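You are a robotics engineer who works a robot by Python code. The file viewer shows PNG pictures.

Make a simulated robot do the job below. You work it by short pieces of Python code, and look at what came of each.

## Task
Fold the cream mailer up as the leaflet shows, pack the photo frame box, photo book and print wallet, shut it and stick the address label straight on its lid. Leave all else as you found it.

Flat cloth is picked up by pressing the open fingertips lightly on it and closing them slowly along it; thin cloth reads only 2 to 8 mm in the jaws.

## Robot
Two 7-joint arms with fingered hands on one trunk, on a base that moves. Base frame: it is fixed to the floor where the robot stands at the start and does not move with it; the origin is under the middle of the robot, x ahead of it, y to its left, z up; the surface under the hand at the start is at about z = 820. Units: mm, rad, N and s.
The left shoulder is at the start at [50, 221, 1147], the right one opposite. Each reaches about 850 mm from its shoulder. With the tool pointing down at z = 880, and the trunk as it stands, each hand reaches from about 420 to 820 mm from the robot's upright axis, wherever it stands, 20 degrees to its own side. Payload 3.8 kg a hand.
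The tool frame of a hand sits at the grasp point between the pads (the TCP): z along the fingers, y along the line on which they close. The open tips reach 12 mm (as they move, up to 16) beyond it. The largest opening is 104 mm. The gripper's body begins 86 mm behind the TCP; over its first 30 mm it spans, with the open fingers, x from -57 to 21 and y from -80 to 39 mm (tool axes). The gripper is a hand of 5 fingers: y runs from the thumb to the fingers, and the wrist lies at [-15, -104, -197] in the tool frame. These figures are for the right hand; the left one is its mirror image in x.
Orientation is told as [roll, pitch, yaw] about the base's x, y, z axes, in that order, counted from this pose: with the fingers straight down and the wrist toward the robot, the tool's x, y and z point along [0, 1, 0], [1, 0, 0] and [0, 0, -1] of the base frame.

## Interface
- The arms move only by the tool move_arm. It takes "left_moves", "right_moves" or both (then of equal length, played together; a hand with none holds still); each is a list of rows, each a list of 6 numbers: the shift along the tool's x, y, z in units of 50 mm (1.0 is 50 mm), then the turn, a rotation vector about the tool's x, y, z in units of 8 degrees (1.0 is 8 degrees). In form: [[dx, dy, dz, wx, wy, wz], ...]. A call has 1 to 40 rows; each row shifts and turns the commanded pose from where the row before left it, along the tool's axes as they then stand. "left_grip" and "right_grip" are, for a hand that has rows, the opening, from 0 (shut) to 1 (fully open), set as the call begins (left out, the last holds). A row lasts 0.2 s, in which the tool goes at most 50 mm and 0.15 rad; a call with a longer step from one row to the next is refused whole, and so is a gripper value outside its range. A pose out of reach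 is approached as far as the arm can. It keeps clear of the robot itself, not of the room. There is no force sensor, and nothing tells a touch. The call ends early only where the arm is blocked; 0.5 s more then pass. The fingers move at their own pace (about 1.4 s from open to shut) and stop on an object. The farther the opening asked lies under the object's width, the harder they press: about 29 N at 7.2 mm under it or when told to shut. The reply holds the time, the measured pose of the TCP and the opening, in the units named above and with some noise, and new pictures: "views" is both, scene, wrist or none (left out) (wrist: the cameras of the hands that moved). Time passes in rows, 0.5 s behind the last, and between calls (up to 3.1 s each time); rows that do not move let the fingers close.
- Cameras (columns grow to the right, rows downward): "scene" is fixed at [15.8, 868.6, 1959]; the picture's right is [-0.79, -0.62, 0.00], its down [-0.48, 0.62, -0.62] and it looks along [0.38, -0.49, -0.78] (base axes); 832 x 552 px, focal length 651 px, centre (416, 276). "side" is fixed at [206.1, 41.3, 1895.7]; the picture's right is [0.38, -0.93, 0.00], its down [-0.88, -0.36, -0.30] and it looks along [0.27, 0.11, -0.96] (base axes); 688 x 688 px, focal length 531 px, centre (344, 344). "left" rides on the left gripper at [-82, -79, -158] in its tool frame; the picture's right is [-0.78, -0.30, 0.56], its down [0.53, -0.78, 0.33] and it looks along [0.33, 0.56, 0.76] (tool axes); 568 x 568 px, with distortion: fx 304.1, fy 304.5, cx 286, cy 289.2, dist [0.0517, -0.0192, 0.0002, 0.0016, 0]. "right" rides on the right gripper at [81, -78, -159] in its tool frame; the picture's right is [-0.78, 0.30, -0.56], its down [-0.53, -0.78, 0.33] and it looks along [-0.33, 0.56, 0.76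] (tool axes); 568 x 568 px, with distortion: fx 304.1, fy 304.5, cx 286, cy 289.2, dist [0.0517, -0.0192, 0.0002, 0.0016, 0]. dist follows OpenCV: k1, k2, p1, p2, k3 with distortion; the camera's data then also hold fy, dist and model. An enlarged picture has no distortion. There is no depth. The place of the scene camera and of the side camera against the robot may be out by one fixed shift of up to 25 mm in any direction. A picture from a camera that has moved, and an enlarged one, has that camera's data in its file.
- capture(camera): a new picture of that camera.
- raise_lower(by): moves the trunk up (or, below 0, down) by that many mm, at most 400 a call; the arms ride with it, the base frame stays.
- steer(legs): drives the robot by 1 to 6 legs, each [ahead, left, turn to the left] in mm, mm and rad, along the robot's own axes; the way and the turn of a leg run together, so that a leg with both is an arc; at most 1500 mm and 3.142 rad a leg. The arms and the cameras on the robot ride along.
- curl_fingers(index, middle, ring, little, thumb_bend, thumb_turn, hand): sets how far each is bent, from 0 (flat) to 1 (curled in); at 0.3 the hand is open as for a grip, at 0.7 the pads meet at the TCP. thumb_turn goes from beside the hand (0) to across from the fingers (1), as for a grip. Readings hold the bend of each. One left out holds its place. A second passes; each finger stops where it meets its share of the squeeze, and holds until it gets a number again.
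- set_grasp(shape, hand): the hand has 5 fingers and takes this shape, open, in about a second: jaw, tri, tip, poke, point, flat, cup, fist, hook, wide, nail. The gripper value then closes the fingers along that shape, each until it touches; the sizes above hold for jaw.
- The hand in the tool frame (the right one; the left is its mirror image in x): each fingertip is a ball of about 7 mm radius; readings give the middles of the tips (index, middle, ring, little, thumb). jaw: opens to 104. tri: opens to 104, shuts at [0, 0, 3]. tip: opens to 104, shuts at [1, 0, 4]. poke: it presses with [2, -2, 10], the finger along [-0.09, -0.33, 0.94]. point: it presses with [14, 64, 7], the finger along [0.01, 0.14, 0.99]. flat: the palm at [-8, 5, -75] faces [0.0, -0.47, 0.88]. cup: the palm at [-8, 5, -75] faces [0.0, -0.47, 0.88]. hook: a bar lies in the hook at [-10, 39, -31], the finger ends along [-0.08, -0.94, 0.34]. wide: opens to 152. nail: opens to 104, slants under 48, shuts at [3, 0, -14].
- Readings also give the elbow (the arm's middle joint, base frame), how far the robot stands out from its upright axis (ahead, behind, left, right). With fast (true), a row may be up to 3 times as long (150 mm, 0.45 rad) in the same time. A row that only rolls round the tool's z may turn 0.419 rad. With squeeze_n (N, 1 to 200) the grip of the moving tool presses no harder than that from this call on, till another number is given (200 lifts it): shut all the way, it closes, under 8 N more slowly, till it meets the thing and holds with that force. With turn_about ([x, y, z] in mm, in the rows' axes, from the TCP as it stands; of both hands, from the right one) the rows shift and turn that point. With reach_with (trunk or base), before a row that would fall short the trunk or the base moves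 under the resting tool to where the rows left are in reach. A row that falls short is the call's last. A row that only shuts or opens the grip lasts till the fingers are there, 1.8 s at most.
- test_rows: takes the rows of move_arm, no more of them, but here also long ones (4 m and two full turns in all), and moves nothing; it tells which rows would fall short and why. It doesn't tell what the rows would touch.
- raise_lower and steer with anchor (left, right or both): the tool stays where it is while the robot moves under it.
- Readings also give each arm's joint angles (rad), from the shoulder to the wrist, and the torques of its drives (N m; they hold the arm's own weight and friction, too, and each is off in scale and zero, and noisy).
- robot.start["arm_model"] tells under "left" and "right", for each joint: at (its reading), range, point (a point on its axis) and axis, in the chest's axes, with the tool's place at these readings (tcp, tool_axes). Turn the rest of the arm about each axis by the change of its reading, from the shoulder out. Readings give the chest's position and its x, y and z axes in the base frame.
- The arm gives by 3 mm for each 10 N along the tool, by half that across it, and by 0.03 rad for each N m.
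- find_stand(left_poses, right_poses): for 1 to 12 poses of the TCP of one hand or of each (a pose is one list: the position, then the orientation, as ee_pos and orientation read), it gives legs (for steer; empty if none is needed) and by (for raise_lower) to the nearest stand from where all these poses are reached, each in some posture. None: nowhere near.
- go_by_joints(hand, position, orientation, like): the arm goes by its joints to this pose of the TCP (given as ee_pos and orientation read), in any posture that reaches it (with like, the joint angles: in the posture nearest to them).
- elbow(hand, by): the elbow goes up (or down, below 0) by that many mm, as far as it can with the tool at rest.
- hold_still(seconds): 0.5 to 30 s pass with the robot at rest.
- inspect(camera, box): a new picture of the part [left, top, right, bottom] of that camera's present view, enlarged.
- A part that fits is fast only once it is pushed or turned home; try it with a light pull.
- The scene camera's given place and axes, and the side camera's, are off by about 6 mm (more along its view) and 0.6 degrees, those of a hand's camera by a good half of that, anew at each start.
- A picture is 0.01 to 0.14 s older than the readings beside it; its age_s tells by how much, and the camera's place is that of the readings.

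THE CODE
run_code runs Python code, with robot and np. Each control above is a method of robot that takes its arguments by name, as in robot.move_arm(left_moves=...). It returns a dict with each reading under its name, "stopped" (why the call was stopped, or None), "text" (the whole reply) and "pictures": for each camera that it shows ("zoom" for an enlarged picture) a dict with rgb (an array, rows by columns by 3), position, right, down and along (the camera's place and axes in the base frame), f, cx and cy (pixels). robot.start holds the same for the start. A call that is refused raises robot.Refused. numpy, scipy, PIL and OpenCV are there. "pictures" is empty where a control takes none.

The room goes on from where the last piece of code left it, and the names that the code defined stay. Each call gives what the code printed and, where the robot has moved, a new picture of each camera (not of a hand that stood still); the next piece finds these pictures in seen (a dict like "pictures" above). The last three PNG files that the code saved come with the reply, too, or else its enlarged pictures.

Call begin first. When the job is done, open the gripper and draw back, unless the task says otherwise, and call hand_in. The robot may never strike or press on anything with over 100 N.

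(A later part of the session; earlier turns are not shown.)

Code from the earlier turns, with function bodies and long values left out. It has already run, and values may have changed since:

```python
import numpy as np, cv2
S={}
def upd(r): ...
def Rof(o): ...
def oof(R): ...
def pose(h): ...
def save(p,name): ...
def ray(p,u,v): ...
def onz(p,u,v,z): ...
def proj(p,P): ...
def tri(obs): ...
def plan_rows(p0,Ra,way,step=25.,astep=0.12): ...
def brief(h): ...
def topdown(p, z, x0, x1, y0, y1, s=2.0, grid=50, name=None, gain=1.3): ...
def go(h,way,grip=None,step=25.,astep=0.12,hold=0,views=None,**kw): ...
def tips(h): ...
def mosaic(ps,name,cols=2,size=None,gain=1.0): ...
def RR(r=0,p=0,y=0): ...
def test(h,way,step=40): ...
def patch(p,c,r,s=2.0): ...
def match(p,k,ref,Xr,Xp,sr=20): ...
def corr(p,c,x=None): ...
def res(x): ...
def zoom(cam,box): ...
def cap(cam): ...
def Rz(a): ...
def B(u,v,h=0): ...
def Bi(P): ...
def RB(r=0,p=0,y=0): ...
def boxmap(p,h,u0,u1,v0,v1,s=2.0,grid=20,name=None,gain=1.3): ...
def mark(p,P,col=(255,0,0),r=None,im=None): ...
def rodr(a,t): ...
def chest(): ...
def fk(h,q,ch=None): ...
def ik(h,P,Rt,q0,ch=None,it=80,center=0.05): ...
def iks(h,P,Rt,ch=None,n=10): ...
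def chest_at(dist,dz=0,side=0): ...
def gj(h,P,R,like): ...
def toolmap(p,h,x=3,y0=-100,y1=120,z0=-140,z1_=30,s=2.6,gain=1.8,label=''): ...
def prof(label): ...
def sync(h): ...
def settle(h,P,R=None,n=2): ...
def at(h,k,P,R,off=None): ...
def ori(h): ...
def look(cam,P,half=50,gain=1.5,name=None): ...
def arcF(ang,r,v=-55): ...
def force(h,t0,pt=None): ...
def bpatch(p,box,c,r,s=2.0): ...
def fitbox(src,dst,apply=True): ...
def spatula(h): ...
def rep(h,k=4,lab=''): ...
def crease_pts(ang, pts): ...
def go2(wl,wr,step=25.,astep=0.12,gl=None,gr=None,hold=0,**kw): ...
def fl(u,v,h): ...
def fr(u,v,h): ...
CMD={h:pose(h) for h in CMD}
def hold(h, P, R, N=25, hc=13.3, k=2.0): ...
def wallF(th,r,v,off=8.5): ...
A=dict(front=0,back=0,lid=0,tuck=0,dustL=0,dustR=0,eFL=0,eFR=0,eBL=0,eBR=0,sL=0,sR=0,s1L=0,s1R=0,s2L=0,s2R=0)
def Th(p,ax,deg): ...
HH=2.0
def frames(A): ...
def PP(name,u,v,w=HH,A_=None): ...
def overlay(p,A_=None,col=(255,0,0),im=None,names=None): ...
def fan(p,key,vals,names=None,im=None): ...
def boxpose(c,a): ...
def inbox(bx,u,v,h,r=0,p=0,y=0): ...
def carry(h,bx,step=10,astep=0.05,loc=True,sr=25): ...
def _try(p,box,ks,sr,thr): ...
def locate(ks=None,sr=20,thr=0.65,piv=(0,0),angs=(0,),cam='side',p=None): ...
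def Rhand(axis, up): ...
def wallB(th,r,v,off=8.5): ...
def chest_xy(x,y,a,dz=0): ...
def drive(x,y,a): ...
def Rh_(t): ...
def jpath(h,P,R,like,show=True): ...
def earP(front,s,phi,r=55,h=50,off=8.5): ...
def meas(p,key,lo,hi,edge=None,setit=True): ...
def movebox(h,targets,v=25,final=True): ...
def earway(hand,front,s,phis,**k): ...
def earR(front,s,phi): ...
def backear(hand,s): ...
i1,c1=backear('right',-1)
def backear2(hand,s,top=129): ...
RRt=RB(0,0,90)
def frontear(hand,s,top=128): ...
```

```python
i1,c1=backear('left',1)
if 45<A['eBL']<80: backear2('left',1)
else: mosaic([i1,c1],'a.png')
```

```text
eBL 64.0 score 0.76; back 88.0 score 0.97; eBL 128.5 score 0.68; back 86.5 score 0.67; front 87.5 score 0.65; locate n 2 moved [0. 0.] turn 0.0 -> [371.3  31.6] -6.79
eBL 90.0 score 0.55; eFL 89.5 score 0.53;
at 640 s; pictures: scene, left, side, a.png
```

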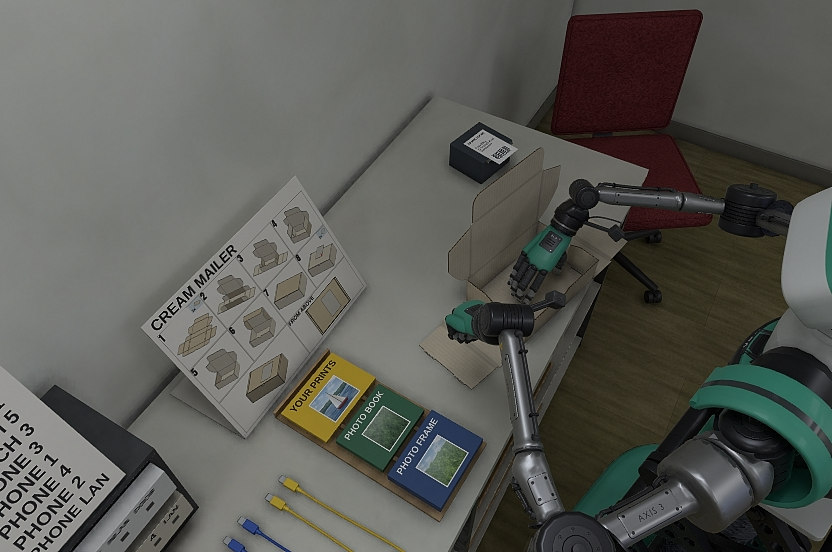

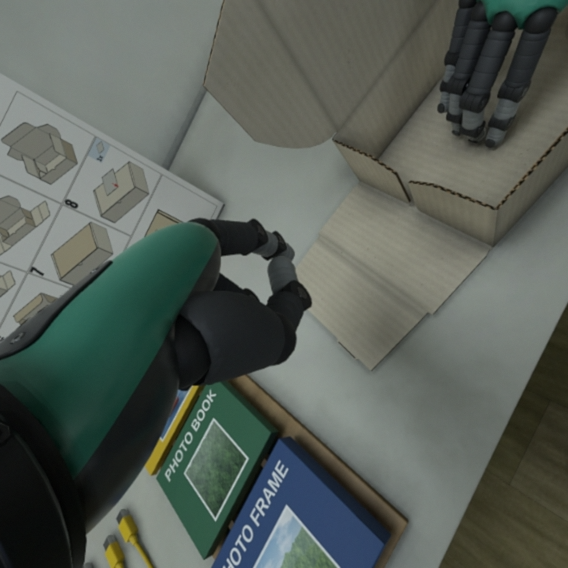

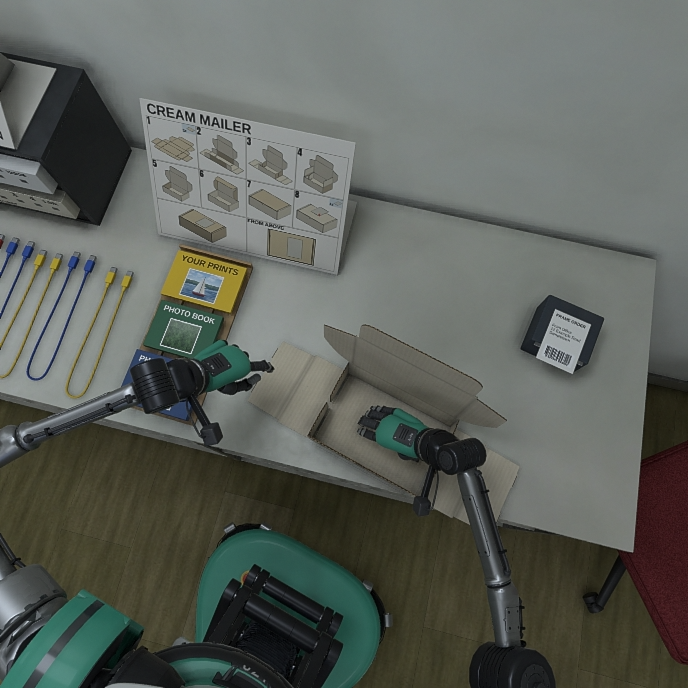

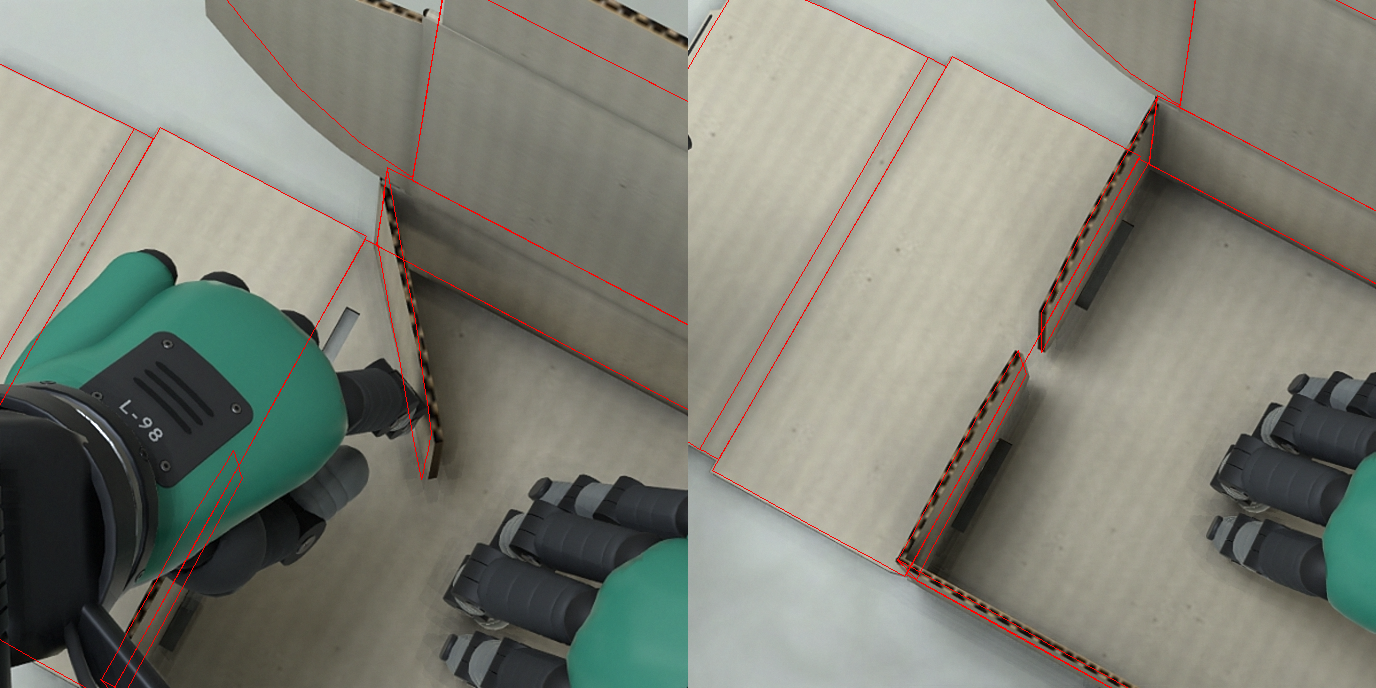

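```python
go('right',(CMD['right'][0]+[0,0,35],None),step=8); go('right',[(B(-12,-22,160),None),(B(-60,-300,180),RB(0,-10,70))],step=25)
upd(robot.set_grasp(shape='jaw',hand='left'))
TH=spatula('right')
RL=RB(0,0,-90)
go('left',[(B(-30,240,170),RL),(B(-12,45,160),RL)],grip=0.9,step=25)
locate(); RL=RB(0,0,-90)
tl=hold('left',B(-12,45),RL,30)
def sideP(s,th,b1,b2,r,u,off=8.5):
    n='L' if s>0 else 'R'
    return PP('s2'+n,u,s*(203.5+r),HH-off,{**A,'s'+n:th,'s1'+n:b1,'s2'+n:b2})
def sway(hand,s,ths,T):
    out=[]
    for th in ths:
        d=min(12,th*0.45); out.append(at(hand,4,sideP(s,th,d,d*0.9,59,-62+17*min(1,max(0,th-10)/30)),RB(0,-30,-s*90),T))
    return out
Rs=RB(0,-30,90)
pre=[at('right',4,B(-66,-300,90),Rs,TH),at('right',4,B(-66,-296,-12),Rs,TH),at('right',4,B(-63,-262,-12),Rs,TH)]
print(test('right',pre+sway('right',-1,(0,30,60,90),TH))[:300])
go('right',pre[:1],step=20); go('right',at('right',4,B(-66,-296,25),Rs,TH),step=20); settle('right',*at('right',4,B(-66,-296,15),Rs,TH))
save(look('right',B(-55,-270,0),60),'a.png'); print(Bi(tips('right')))
```

```text
[[11.6, 95.7, -23.9], [-11.3, 105.4, -17.5], [-32.8, 98.0, -23.9], [-53.2, 76.6, -35.9], [0.9, -29.3, -15.4]]
locate n 3 moved [-0.3  0. ] turn -0.0 -> [371.   31.6] -6.82
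hold left cmd -2.3 [ -0.1  -3.  -28.5] [ 8.4 11.  14.5 29.9  8.9]
every row is in reach
right fingertips at the last pose, as now bent (base frame): [[315.0, 36.0, 1029.0], [340.0, 44.0, 1031.0], [360.0, 31.0, 1030.0], [378.0, 4.0, 1032.0], [314.0, -70.0, 958.0]]
[[ -75.8 -192.9   83.5]
 [ -53.  -181.1   85.4]
 [ -31.2 -191.8   84.3]
 [  -9.9 -215.8   86.5]
 [ -65.2 -297.1   14. ]]
at 673 s; pictures: scene, right, left, side, a.png
```

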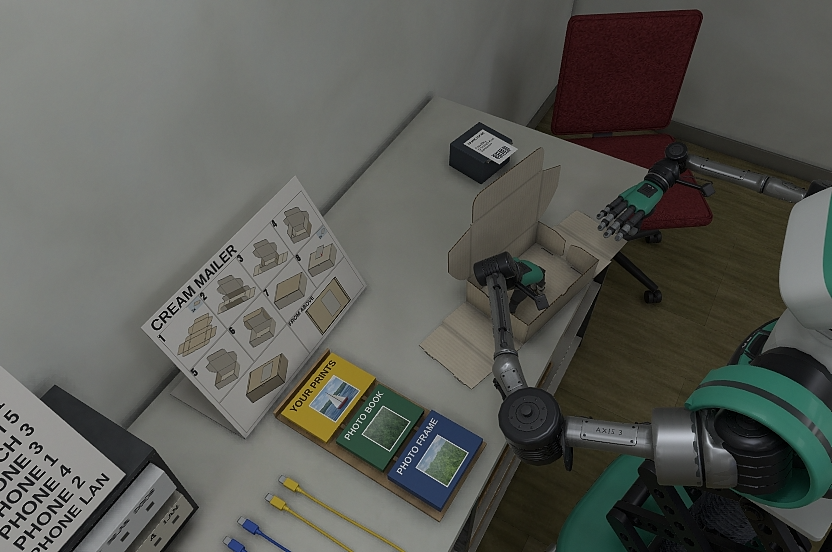

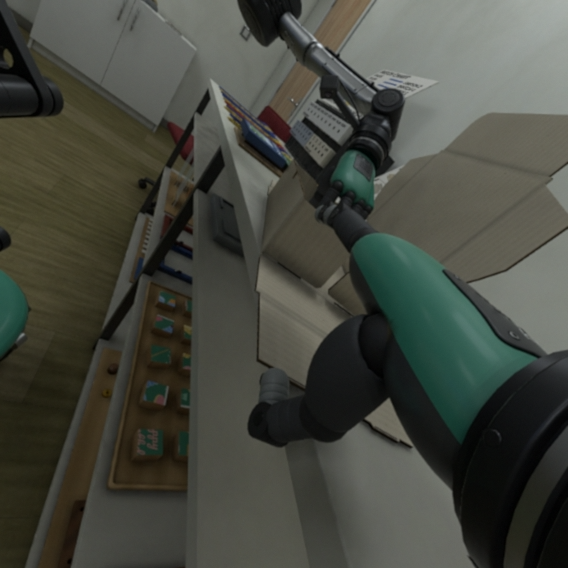

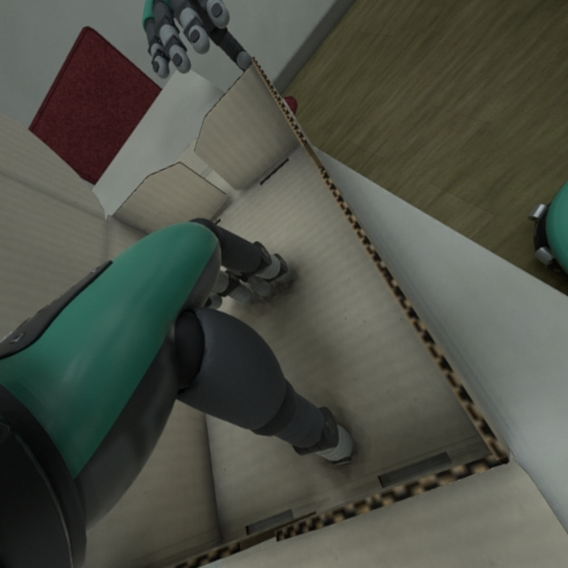

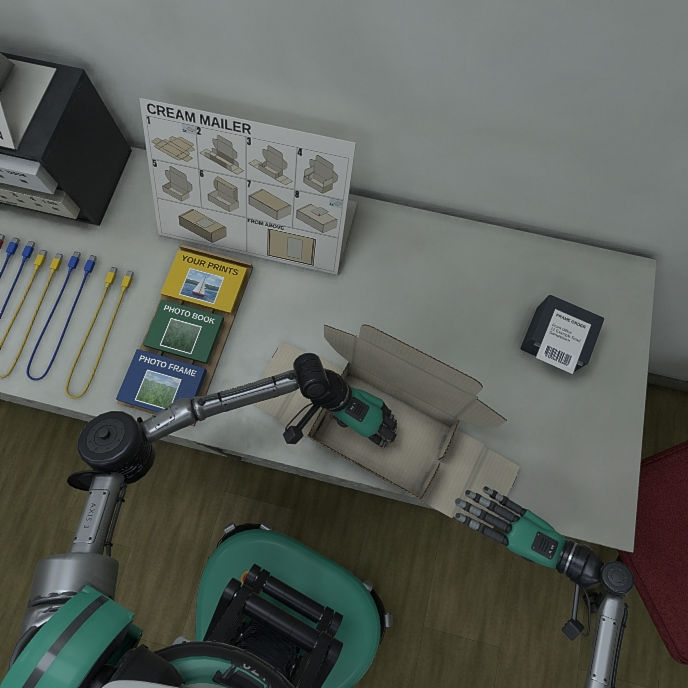

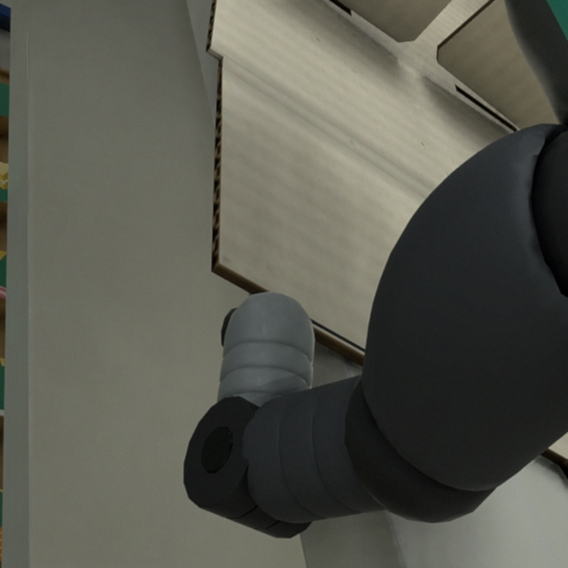

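```python
go('right',pre[1:],step=8); t0=S['right_joint torques']; rep('right')
ims=[]
for ths in ((3,8,15),(25,35,45),(55,65,75),(83,90)):
    go('right',sway('right',-1,ths,TH),step=8); rep('right',4,ths[-1]); ims.append(cap('right'))
mosaic(ims,'a.png',gain=1.4)
A['sR']=90;A['s1R']=12;A['s2R']=11
mosaic([overlay(look('scene',B(0,-120,70),110)),cap('left')],'b.png')
```

```text
[ -63.8 -262.8  -12.1] F [0. 0. 0.] [0.9, -29.3, -15.4] [ -0.3 -30.   90.1]
15 [ -60.1 -255.8   42.4] F [ 1.2 -1.   1.4] [0.9, -29.3, -15.4] [ -0.5 -30.1  90.1]
45 [ -46.1 -209.6  108.8] F [3.1 2.5 0.3] [2.2, -29.9, -15.1] [ -0.4 -30.1  90.2]
75 [ -46.4 -143.6  139.4] F [3.6 3.9 0.9] [1.4, -29.7, -15.6] [ -0.3 -30.1  90.1]
90 [ -44.6 -107.3  140.3] F [4.3 6.3 0.3] [1.4, -29.7, -15.6] [ -0.3 -30.1  90.1]
at 684 s; pictures: scene, right, left, side, a.png, b.png
```

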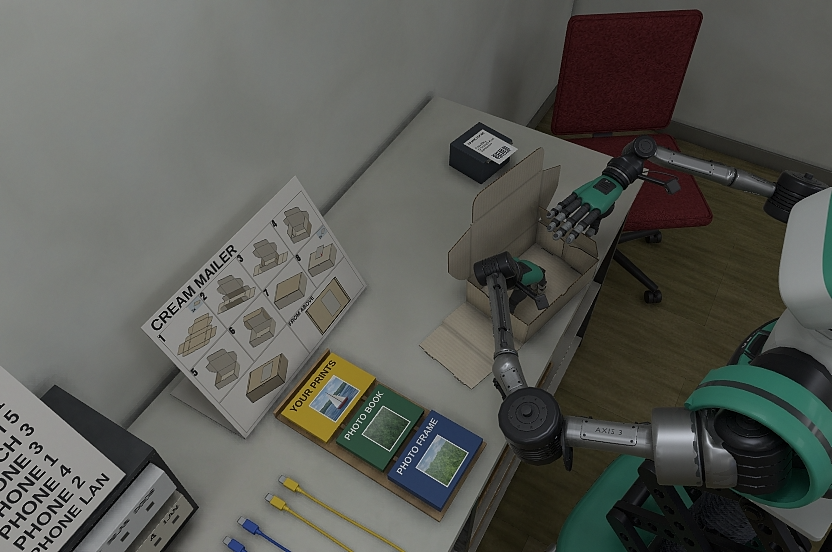

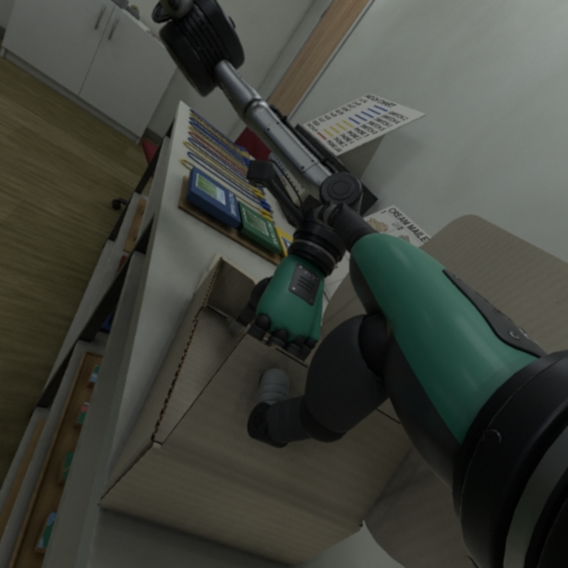

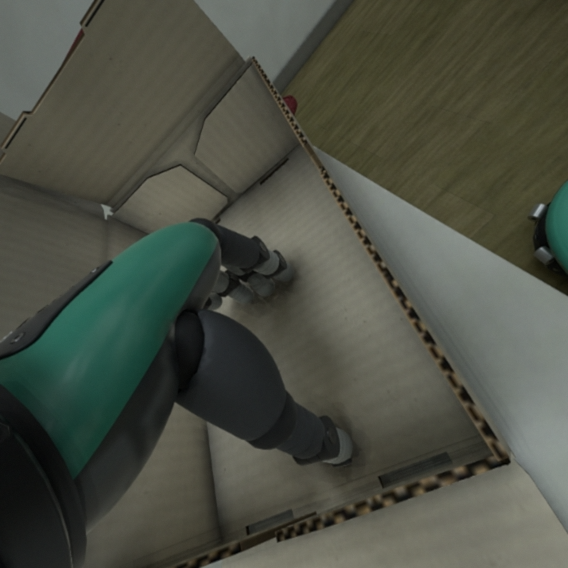

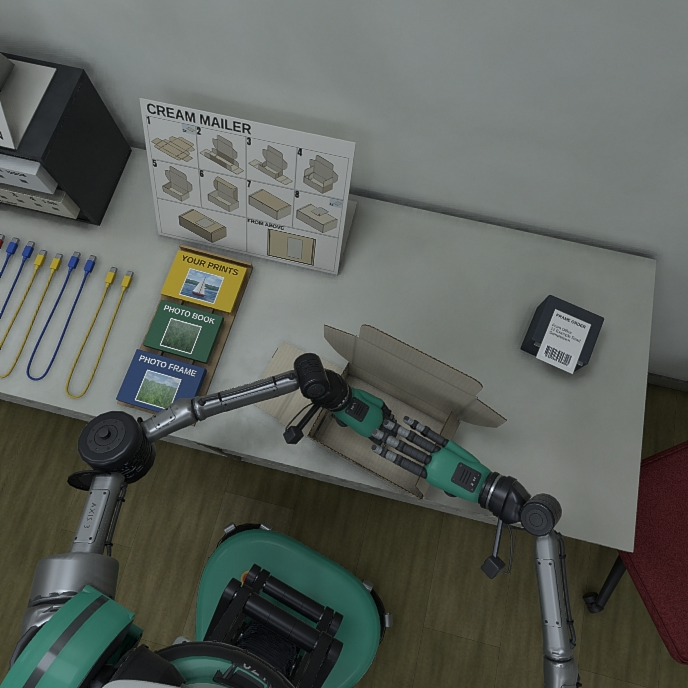

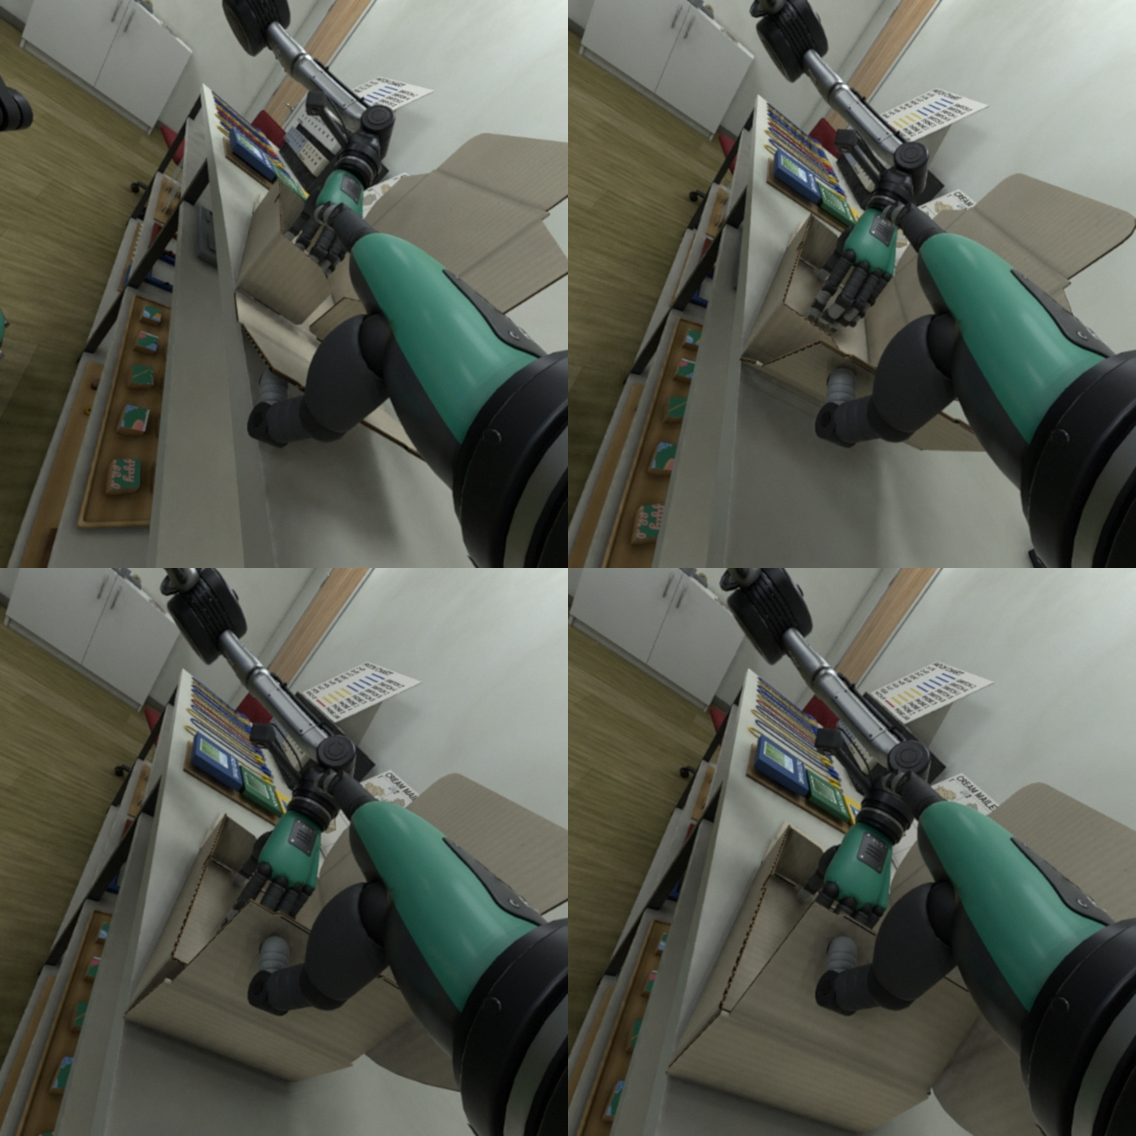

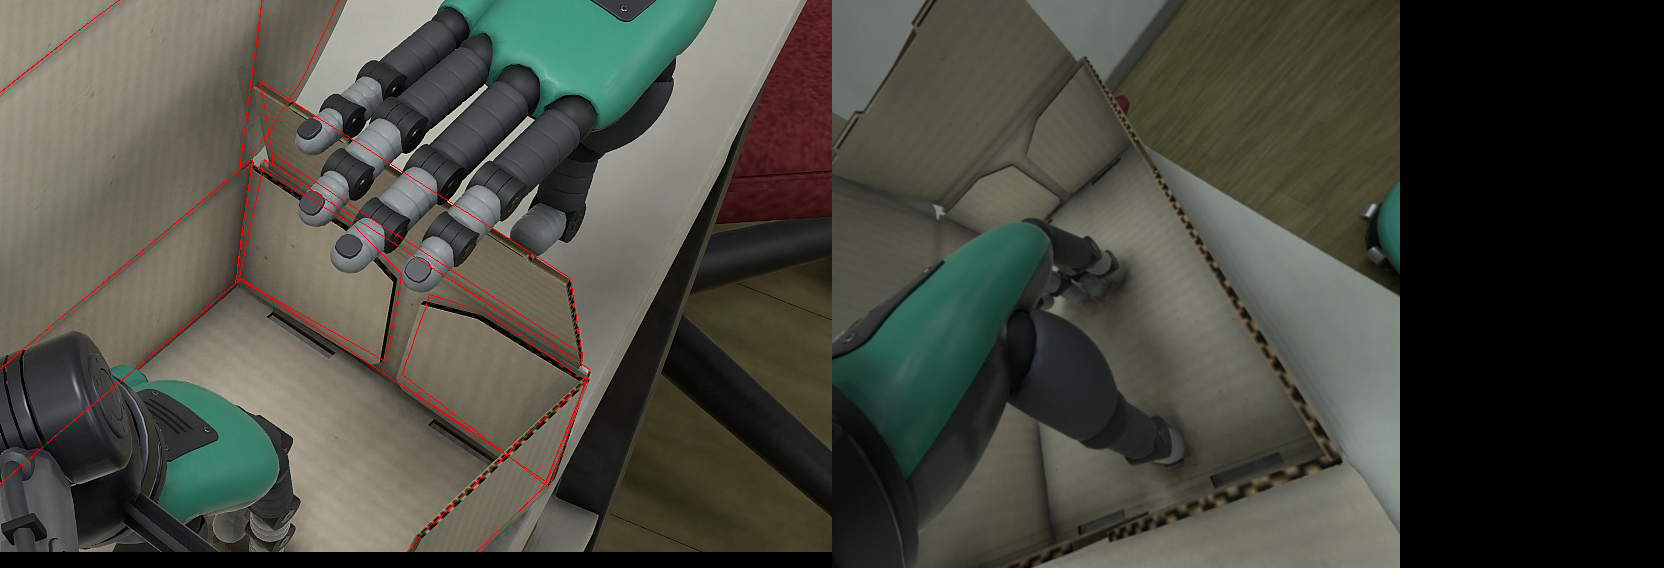

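```python
def spush(hand,s,psis,T): return [at(hand,4,sideP(s,90,ps/2,ps/2,59,-40),RB(0,-30,-s*90),T) for ps in psis]
go('right',spush('right',-1,(35,47,58),TH),step=8); rep('right')
go('right',spush('right',-1,(45,30),TH)+sway('right',-1,(85,72,60,48,40),TH),step=10)
go('right',at('right',4,B(-50,-300,150),Rs,TH),step=15)
upd(robot.set_grasp(shape='jaw',hand='right')); upd(robot.hold_still(seconds=1.0))
zs=look('scene',B(0,-160,70),110); zr=cap('right'); zz=look('side',B(0,-170,70),110)
A['sR']=57;A['s1R']=10;A['s2R']=10
mosaic([overlay(zs),overlay(zz)],'a.png')
```

```text
[-40.4 -76.5 120.4] F [ 4.2  7.4 -1.6] [1.4, -29.7, -15.6] [ -0.3 -30.   90.1]
at 694 s; pictures: scene, right, side, a.png
```

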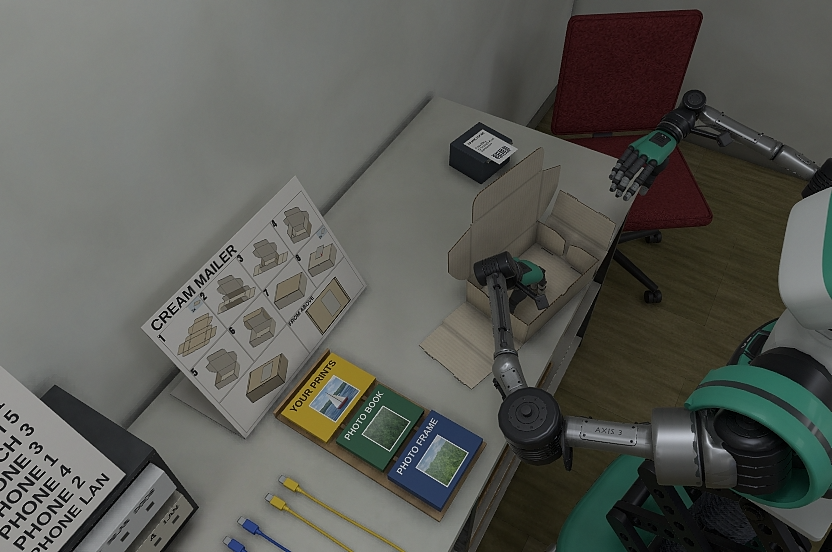

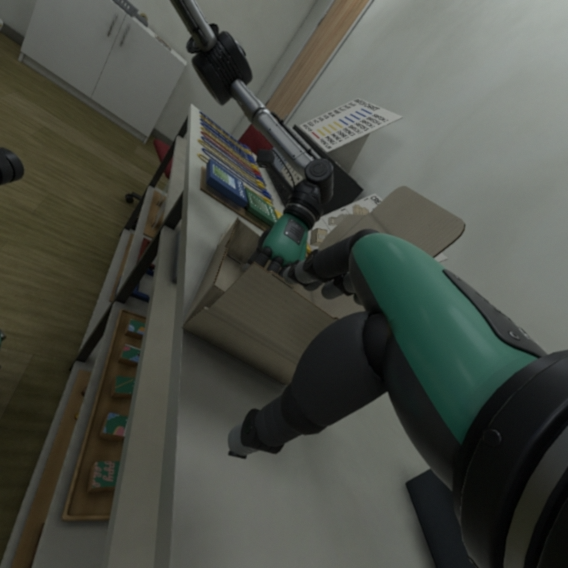

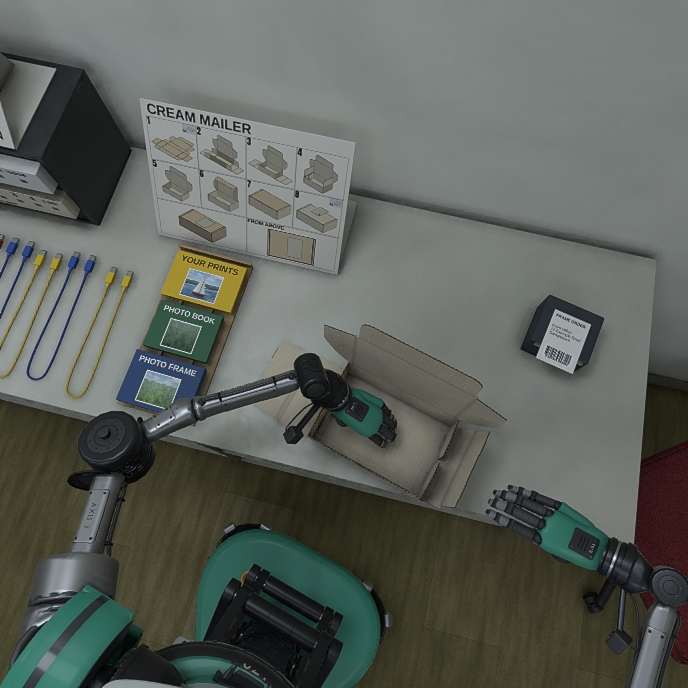

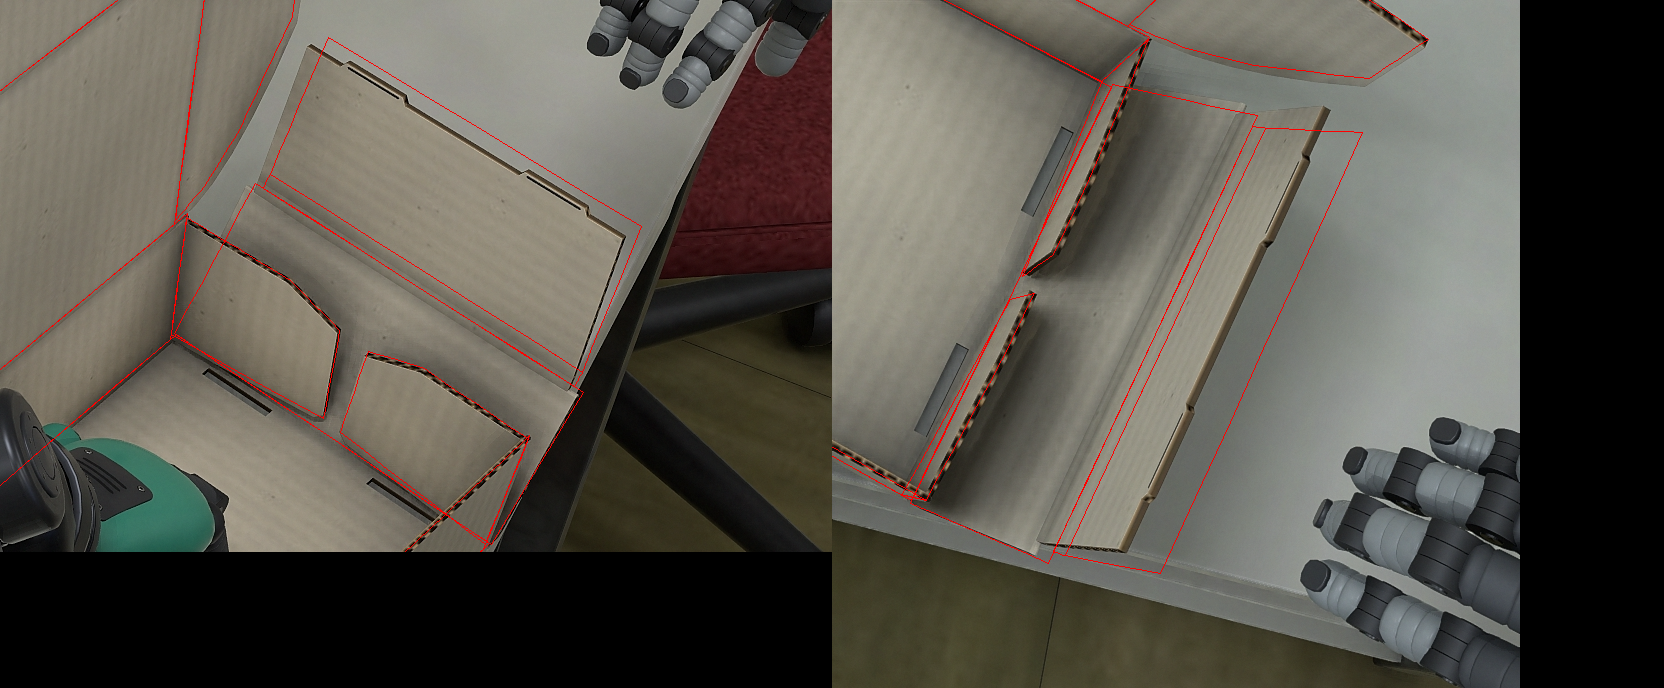

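```python
def rollpose(s,psi,uu=-14,th=90,ht=None,pre=1.0,r=None):
    r=np.interp(psi,[0,110,150,180],[58,58,55,50]) if r is None else r
    F=Bi(sideP(s,th,psi/2,psi/2,r,uu,off=8.2)); Fw=np.array([s*F[1],F[2]])
    ht=np.interp(psi,[45,90,120,150,180],[56,52,42,30,26]) if ht is None else ht
    T=np.array([132.3-pre,ht]); d=Fw-T; L=np.linalg.norm(d); el=np.degrees(np.arctan2(d[1],-d[0]))
    R=RB(0,-el,-s*90); M=(Fw+T)/2
    return B(uu,s*M[0],M[1])-R@[0,0,3.3],R,float(np.clip((L/2-7)/52,0,1)),el,Fw
for ps in (45,60,90,120,135,150,165,180):
    P,R,g,el,Fw=rollpose(-1,ps); print(ps,Bi(P),round(g,2),round(el),Fw)
def rollA(hand,s):
    P,R,g,el,Fw=rollpose(s,45); off=P-B(-14,s*Fw[0],Fw[1])
    w=[(B(-14,s*255,135)+off,R)]+[(sideP(s,th,b,b,58,-14,8.2)+off,R) for th,b in ((52,8),(65,11),(75,13),(84,14),(90,16),(90,22.5))]
    return w,g
w,g=rollA('right',-1)
print(test('right',w+[rollpose(-1,ps)[:2] for ps in (90,135,180)])[:300])
go('right',w[:1],grip=g,step=20); settle('right',*w[0]); go('right',w[1:],step=8)
ims=[cap('left')]
def rollB(hand,s,psis,**k):
    for ps in psis:
        P,R,g,el,Fw=rollpose(s,ps,**k); go(hand,(P,R),grip=g,step=7,astep=0.07)
        tp=Bi(tips(hand)); print(ps,'g %.2f'%g,'want',Fw,'index',tp[0],'mid',tp[1],'thumb',tp[4])
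rollB('right',-1,(60,75,90)); ims.append(cap('left'))
mosaic(ims,'a.png',gain=1.4)
A['sR']=90;A['s1R']=45;A['s2R']=45
mosaic([overlay(look('scene',B(0,-100,60),110)),cap('right')],'b.png')
```

```text
45 [ -14.  -111.5   93.6] 0.68 58 [ 86.1 127.8]
60 [ -14.  -105.3   87.9] 0.67 47 [ 74.4 116.7]
90 [-14.  -97.7  72.8] 0.62 27 [61.1 87.6]
120 [-14.  -98.5  52.5] 0.52 12 [64.3 56.5]
135 [ -14.  -102.1   42.9] 0.44 7 [72.  43.3]
150 [ -14.  -107.2   34.7] 0.33 3 [82.6 32.8]
165 [ -14.  -113.3   30.7] 0.21 -2 [95.6 26.8]
180 [ -14.  -119.8   28.5] 0.08 -4 [108.8  24.5]
every row is in reach
right fingertips at the last pose, as now bent (base frame): [[343.0, -30.0, 841.0], [361.0, -28.0, 840.0], [377.0, -29.0, 844.0], [392.0, -32.0, 863.0], [335.0, -143.0, 851.0]]
60 g 0.67 want [ 74.4 116.7] index [-20.6 -73.4 117.1] mid [ -3.7 -72.6 117.8] thumb [ -14.8 -131.7   54.9]
75 g 0.66 want [ 65.8 103. ] index [-17.9 -65.4 104.7] mid [ -1.4 -65.8 103.9] thumb [ -11.3 -132.5   54.3]
90 g 0.62 want [61.1 87.6] index [-19.2 -62.2  88.2] mid [ -1.9 -61.1  89.1] thumb [ -12.8 -132.    54.1]
at 708 s; pictures: scene, right, side, a.png, b.png
```

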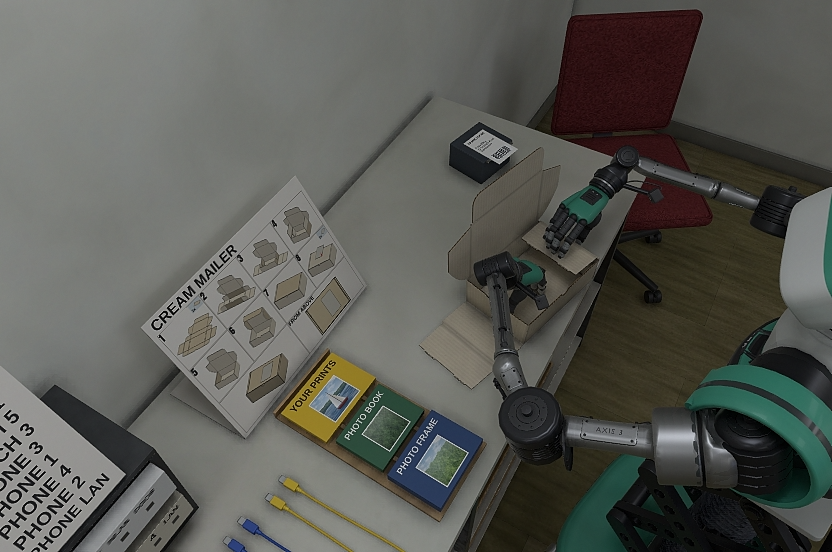

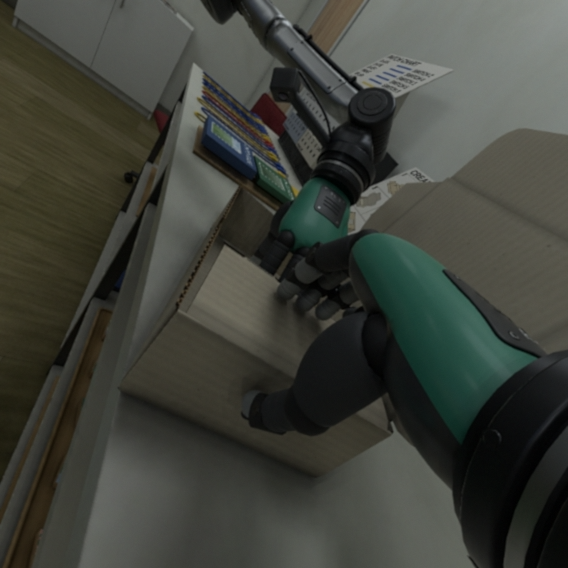

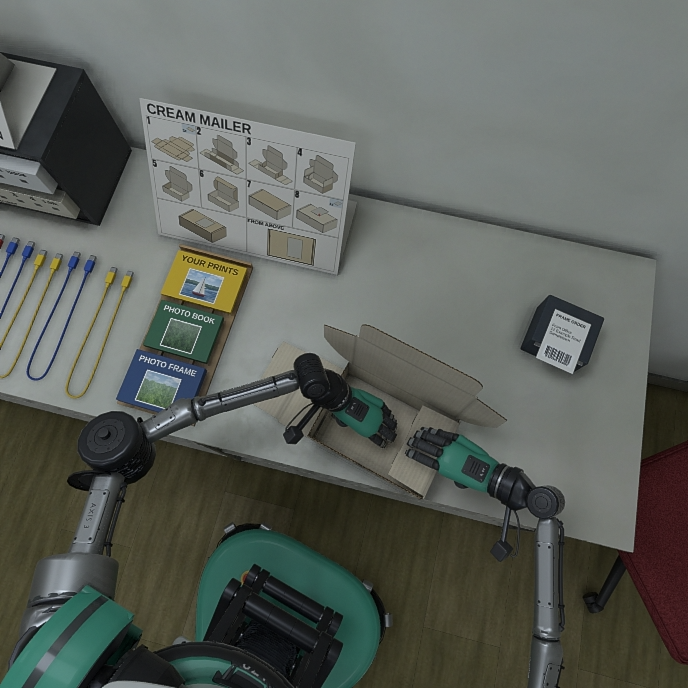

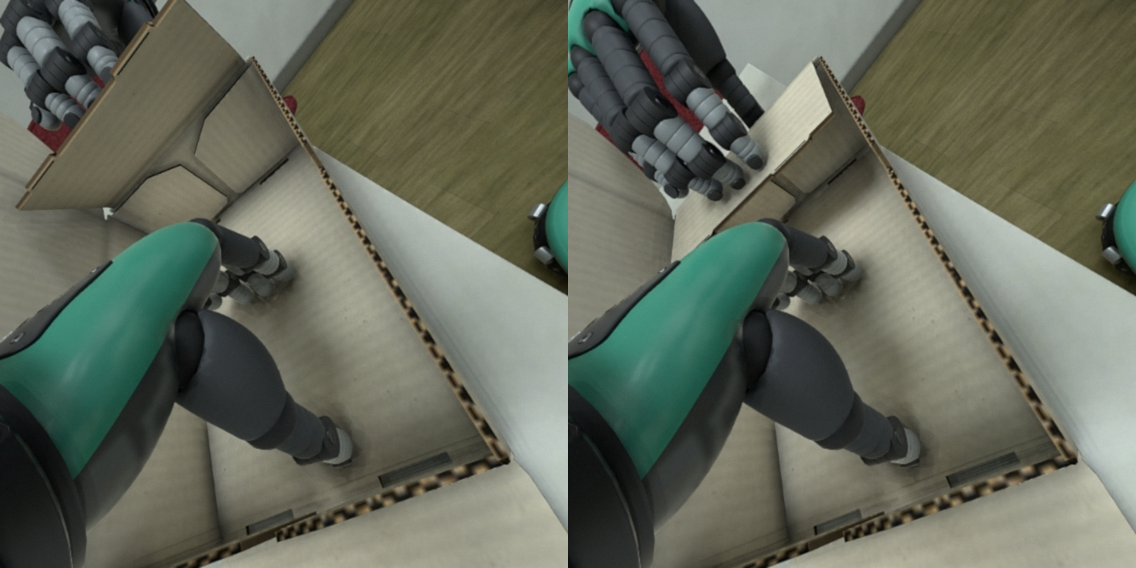

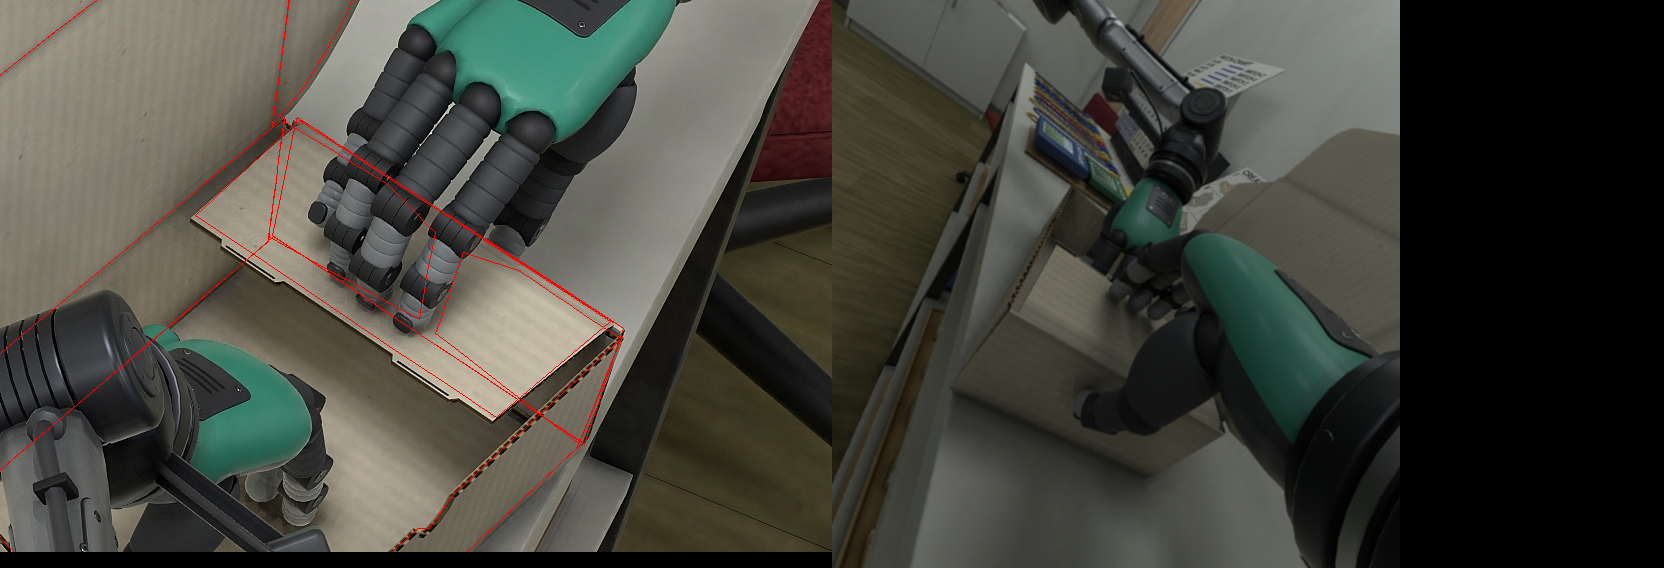

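```python
rollB('right',-1,(105,120,132,144)); i1=look('left',B(-10,-95,20),75)
rollB('right',-1,(154,162)); i2=look('left',B(-10,-95,20),75)
A['s1R']=81;A['s2R']=81
mosaic([i1,i2],'a.png'); mosaic([overlay(look('scene',B(0,-105,35),90)),cap('right')],'b.png')
```

```text
105 g 0.59 want [60.3 71.7] index [-19.4 -60.2  72.1] mid [ -1.5 -60.8  71.6] thumb [ -12.9 -133.    47.4]
120 g 0.52 want [64.3 56.5] index [-18.8 -67.8  56.5] mid [ -1.6 -66.8  57.1] thumb [ -11.8 -131.4   43.9]
132 g 0.46 want [70.2 45.7] index [-17.6 -73.1  46.2] mid [ -1.3 -72.1  45.2] thumb [ -11.6 -131.5   38.1]
144 g 0.38 want [78.1 36.6] index [-18.6 -79.1  37.6] mid [ -1.9 -78.7  38. ] thumb [ -12.9 -130.7   36.6]
154 g 0.30 want [86.  30.8] index [-18.8 -91.4  33.3] mid [ -3.2 -91.   33.4] thumb [ -14.9 -128.5   33.6]
162 g 0.23 want [92.9 27.7] index [-19.  -94.6  30.6] mid [ -1.4 -94.7  31.3] thumb [ -12.5 -130.3   31.6]
at 713 s; pictures: scene, right, side, a.png, b.png
```

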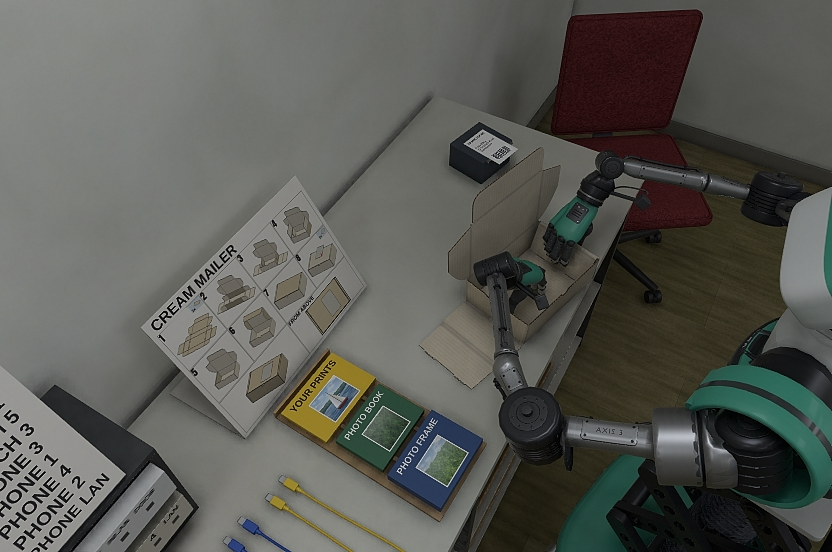

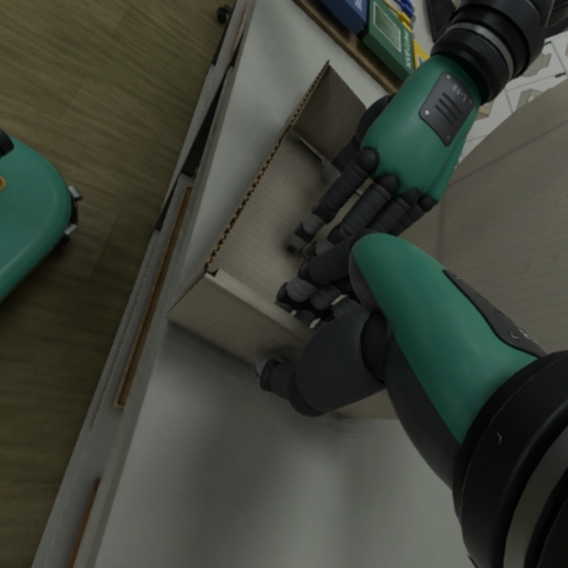

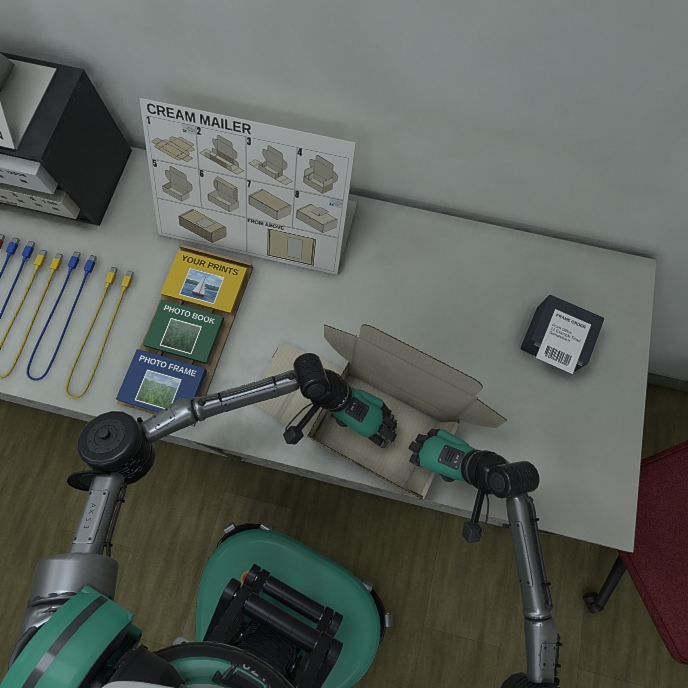

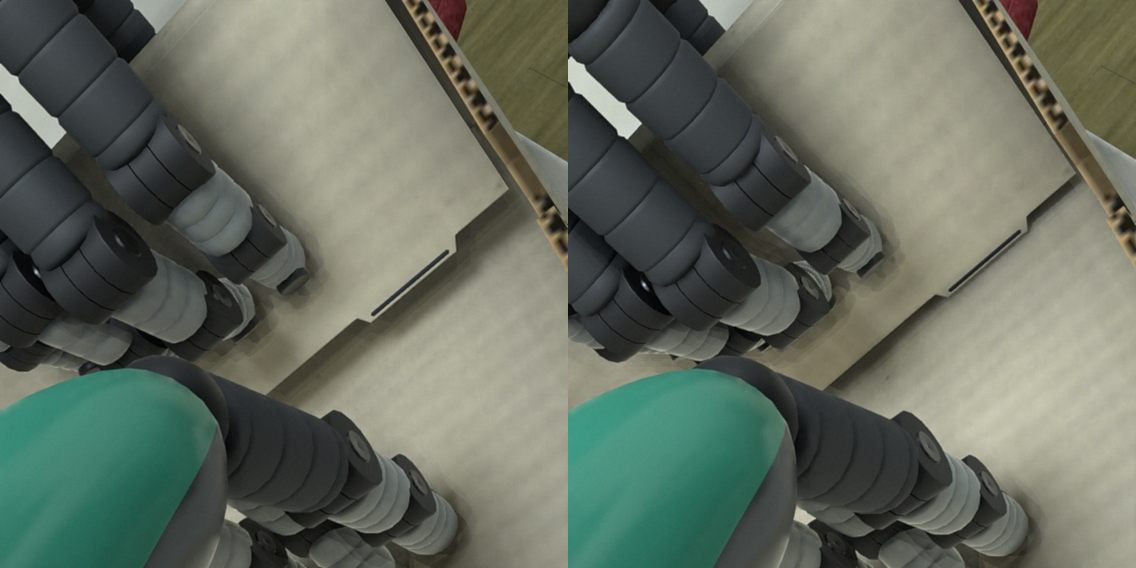

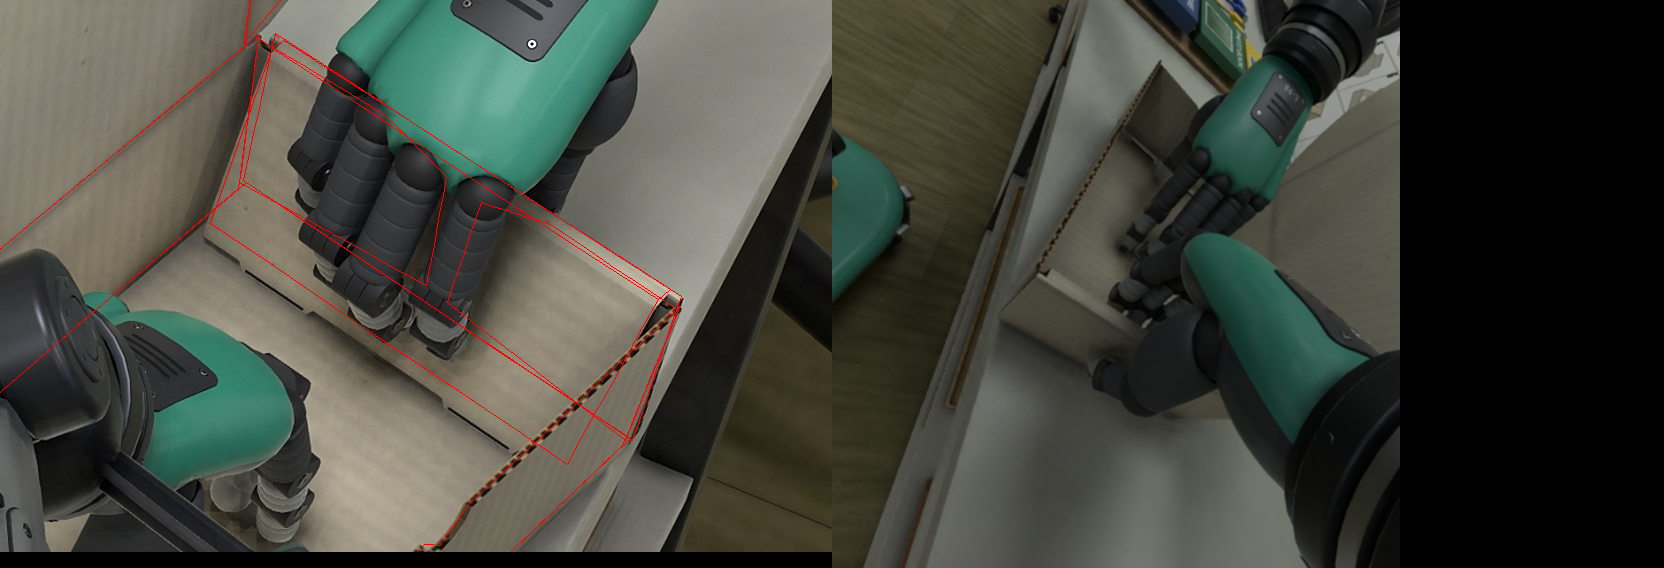

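```python
rollB('right',-1,(170,176)); i1=look('left',B(-10,-110,20),75)
rollB('right',-1,(180,)); 
go('right',(CMD['right'][0],None),grip=0.0,hold=3); print(Bi(tips('right')),S['right_width'])
i2=look('left',B(-10,-110,20),75)
A['s1R']=90;A['s2R']=90
mosaic([i1,i2],'a.png'); mosaic([overlay(look('scene',B(0,-115,35),90)),cap('right')],'b.png')
```

```text
170 g 0.17 want [100.   25.7] index [-18.  -97.9  31.5] mid [ -2.4 -98.   30.7] thumb [ -13.2 -129.8   33.5]
176 g 0.12 want [105.3  24.8] index [-18.5 -98.8  31.4] mid [ -2.4 -98.4  30.6] thumb [ -13.1 -130.2   33.8]
180 g 0.08 want [108.8  24.5] index [-18.2 -99.1  30.5] mid [ -2.1 -98.7  29.8] thumb [ -12.4 -130.4   32.7]
[[ -20.3  -99.2   31.6]
 [  -2.8  -99.    32.3]
 [  14.2 -100.5   36.3]
 [  29.1  -99.    46.9]
 [ -14.7 -128.8   33.5]] 20.4
at 717 s; pictures: scene, right, side, a.png, b.png
```

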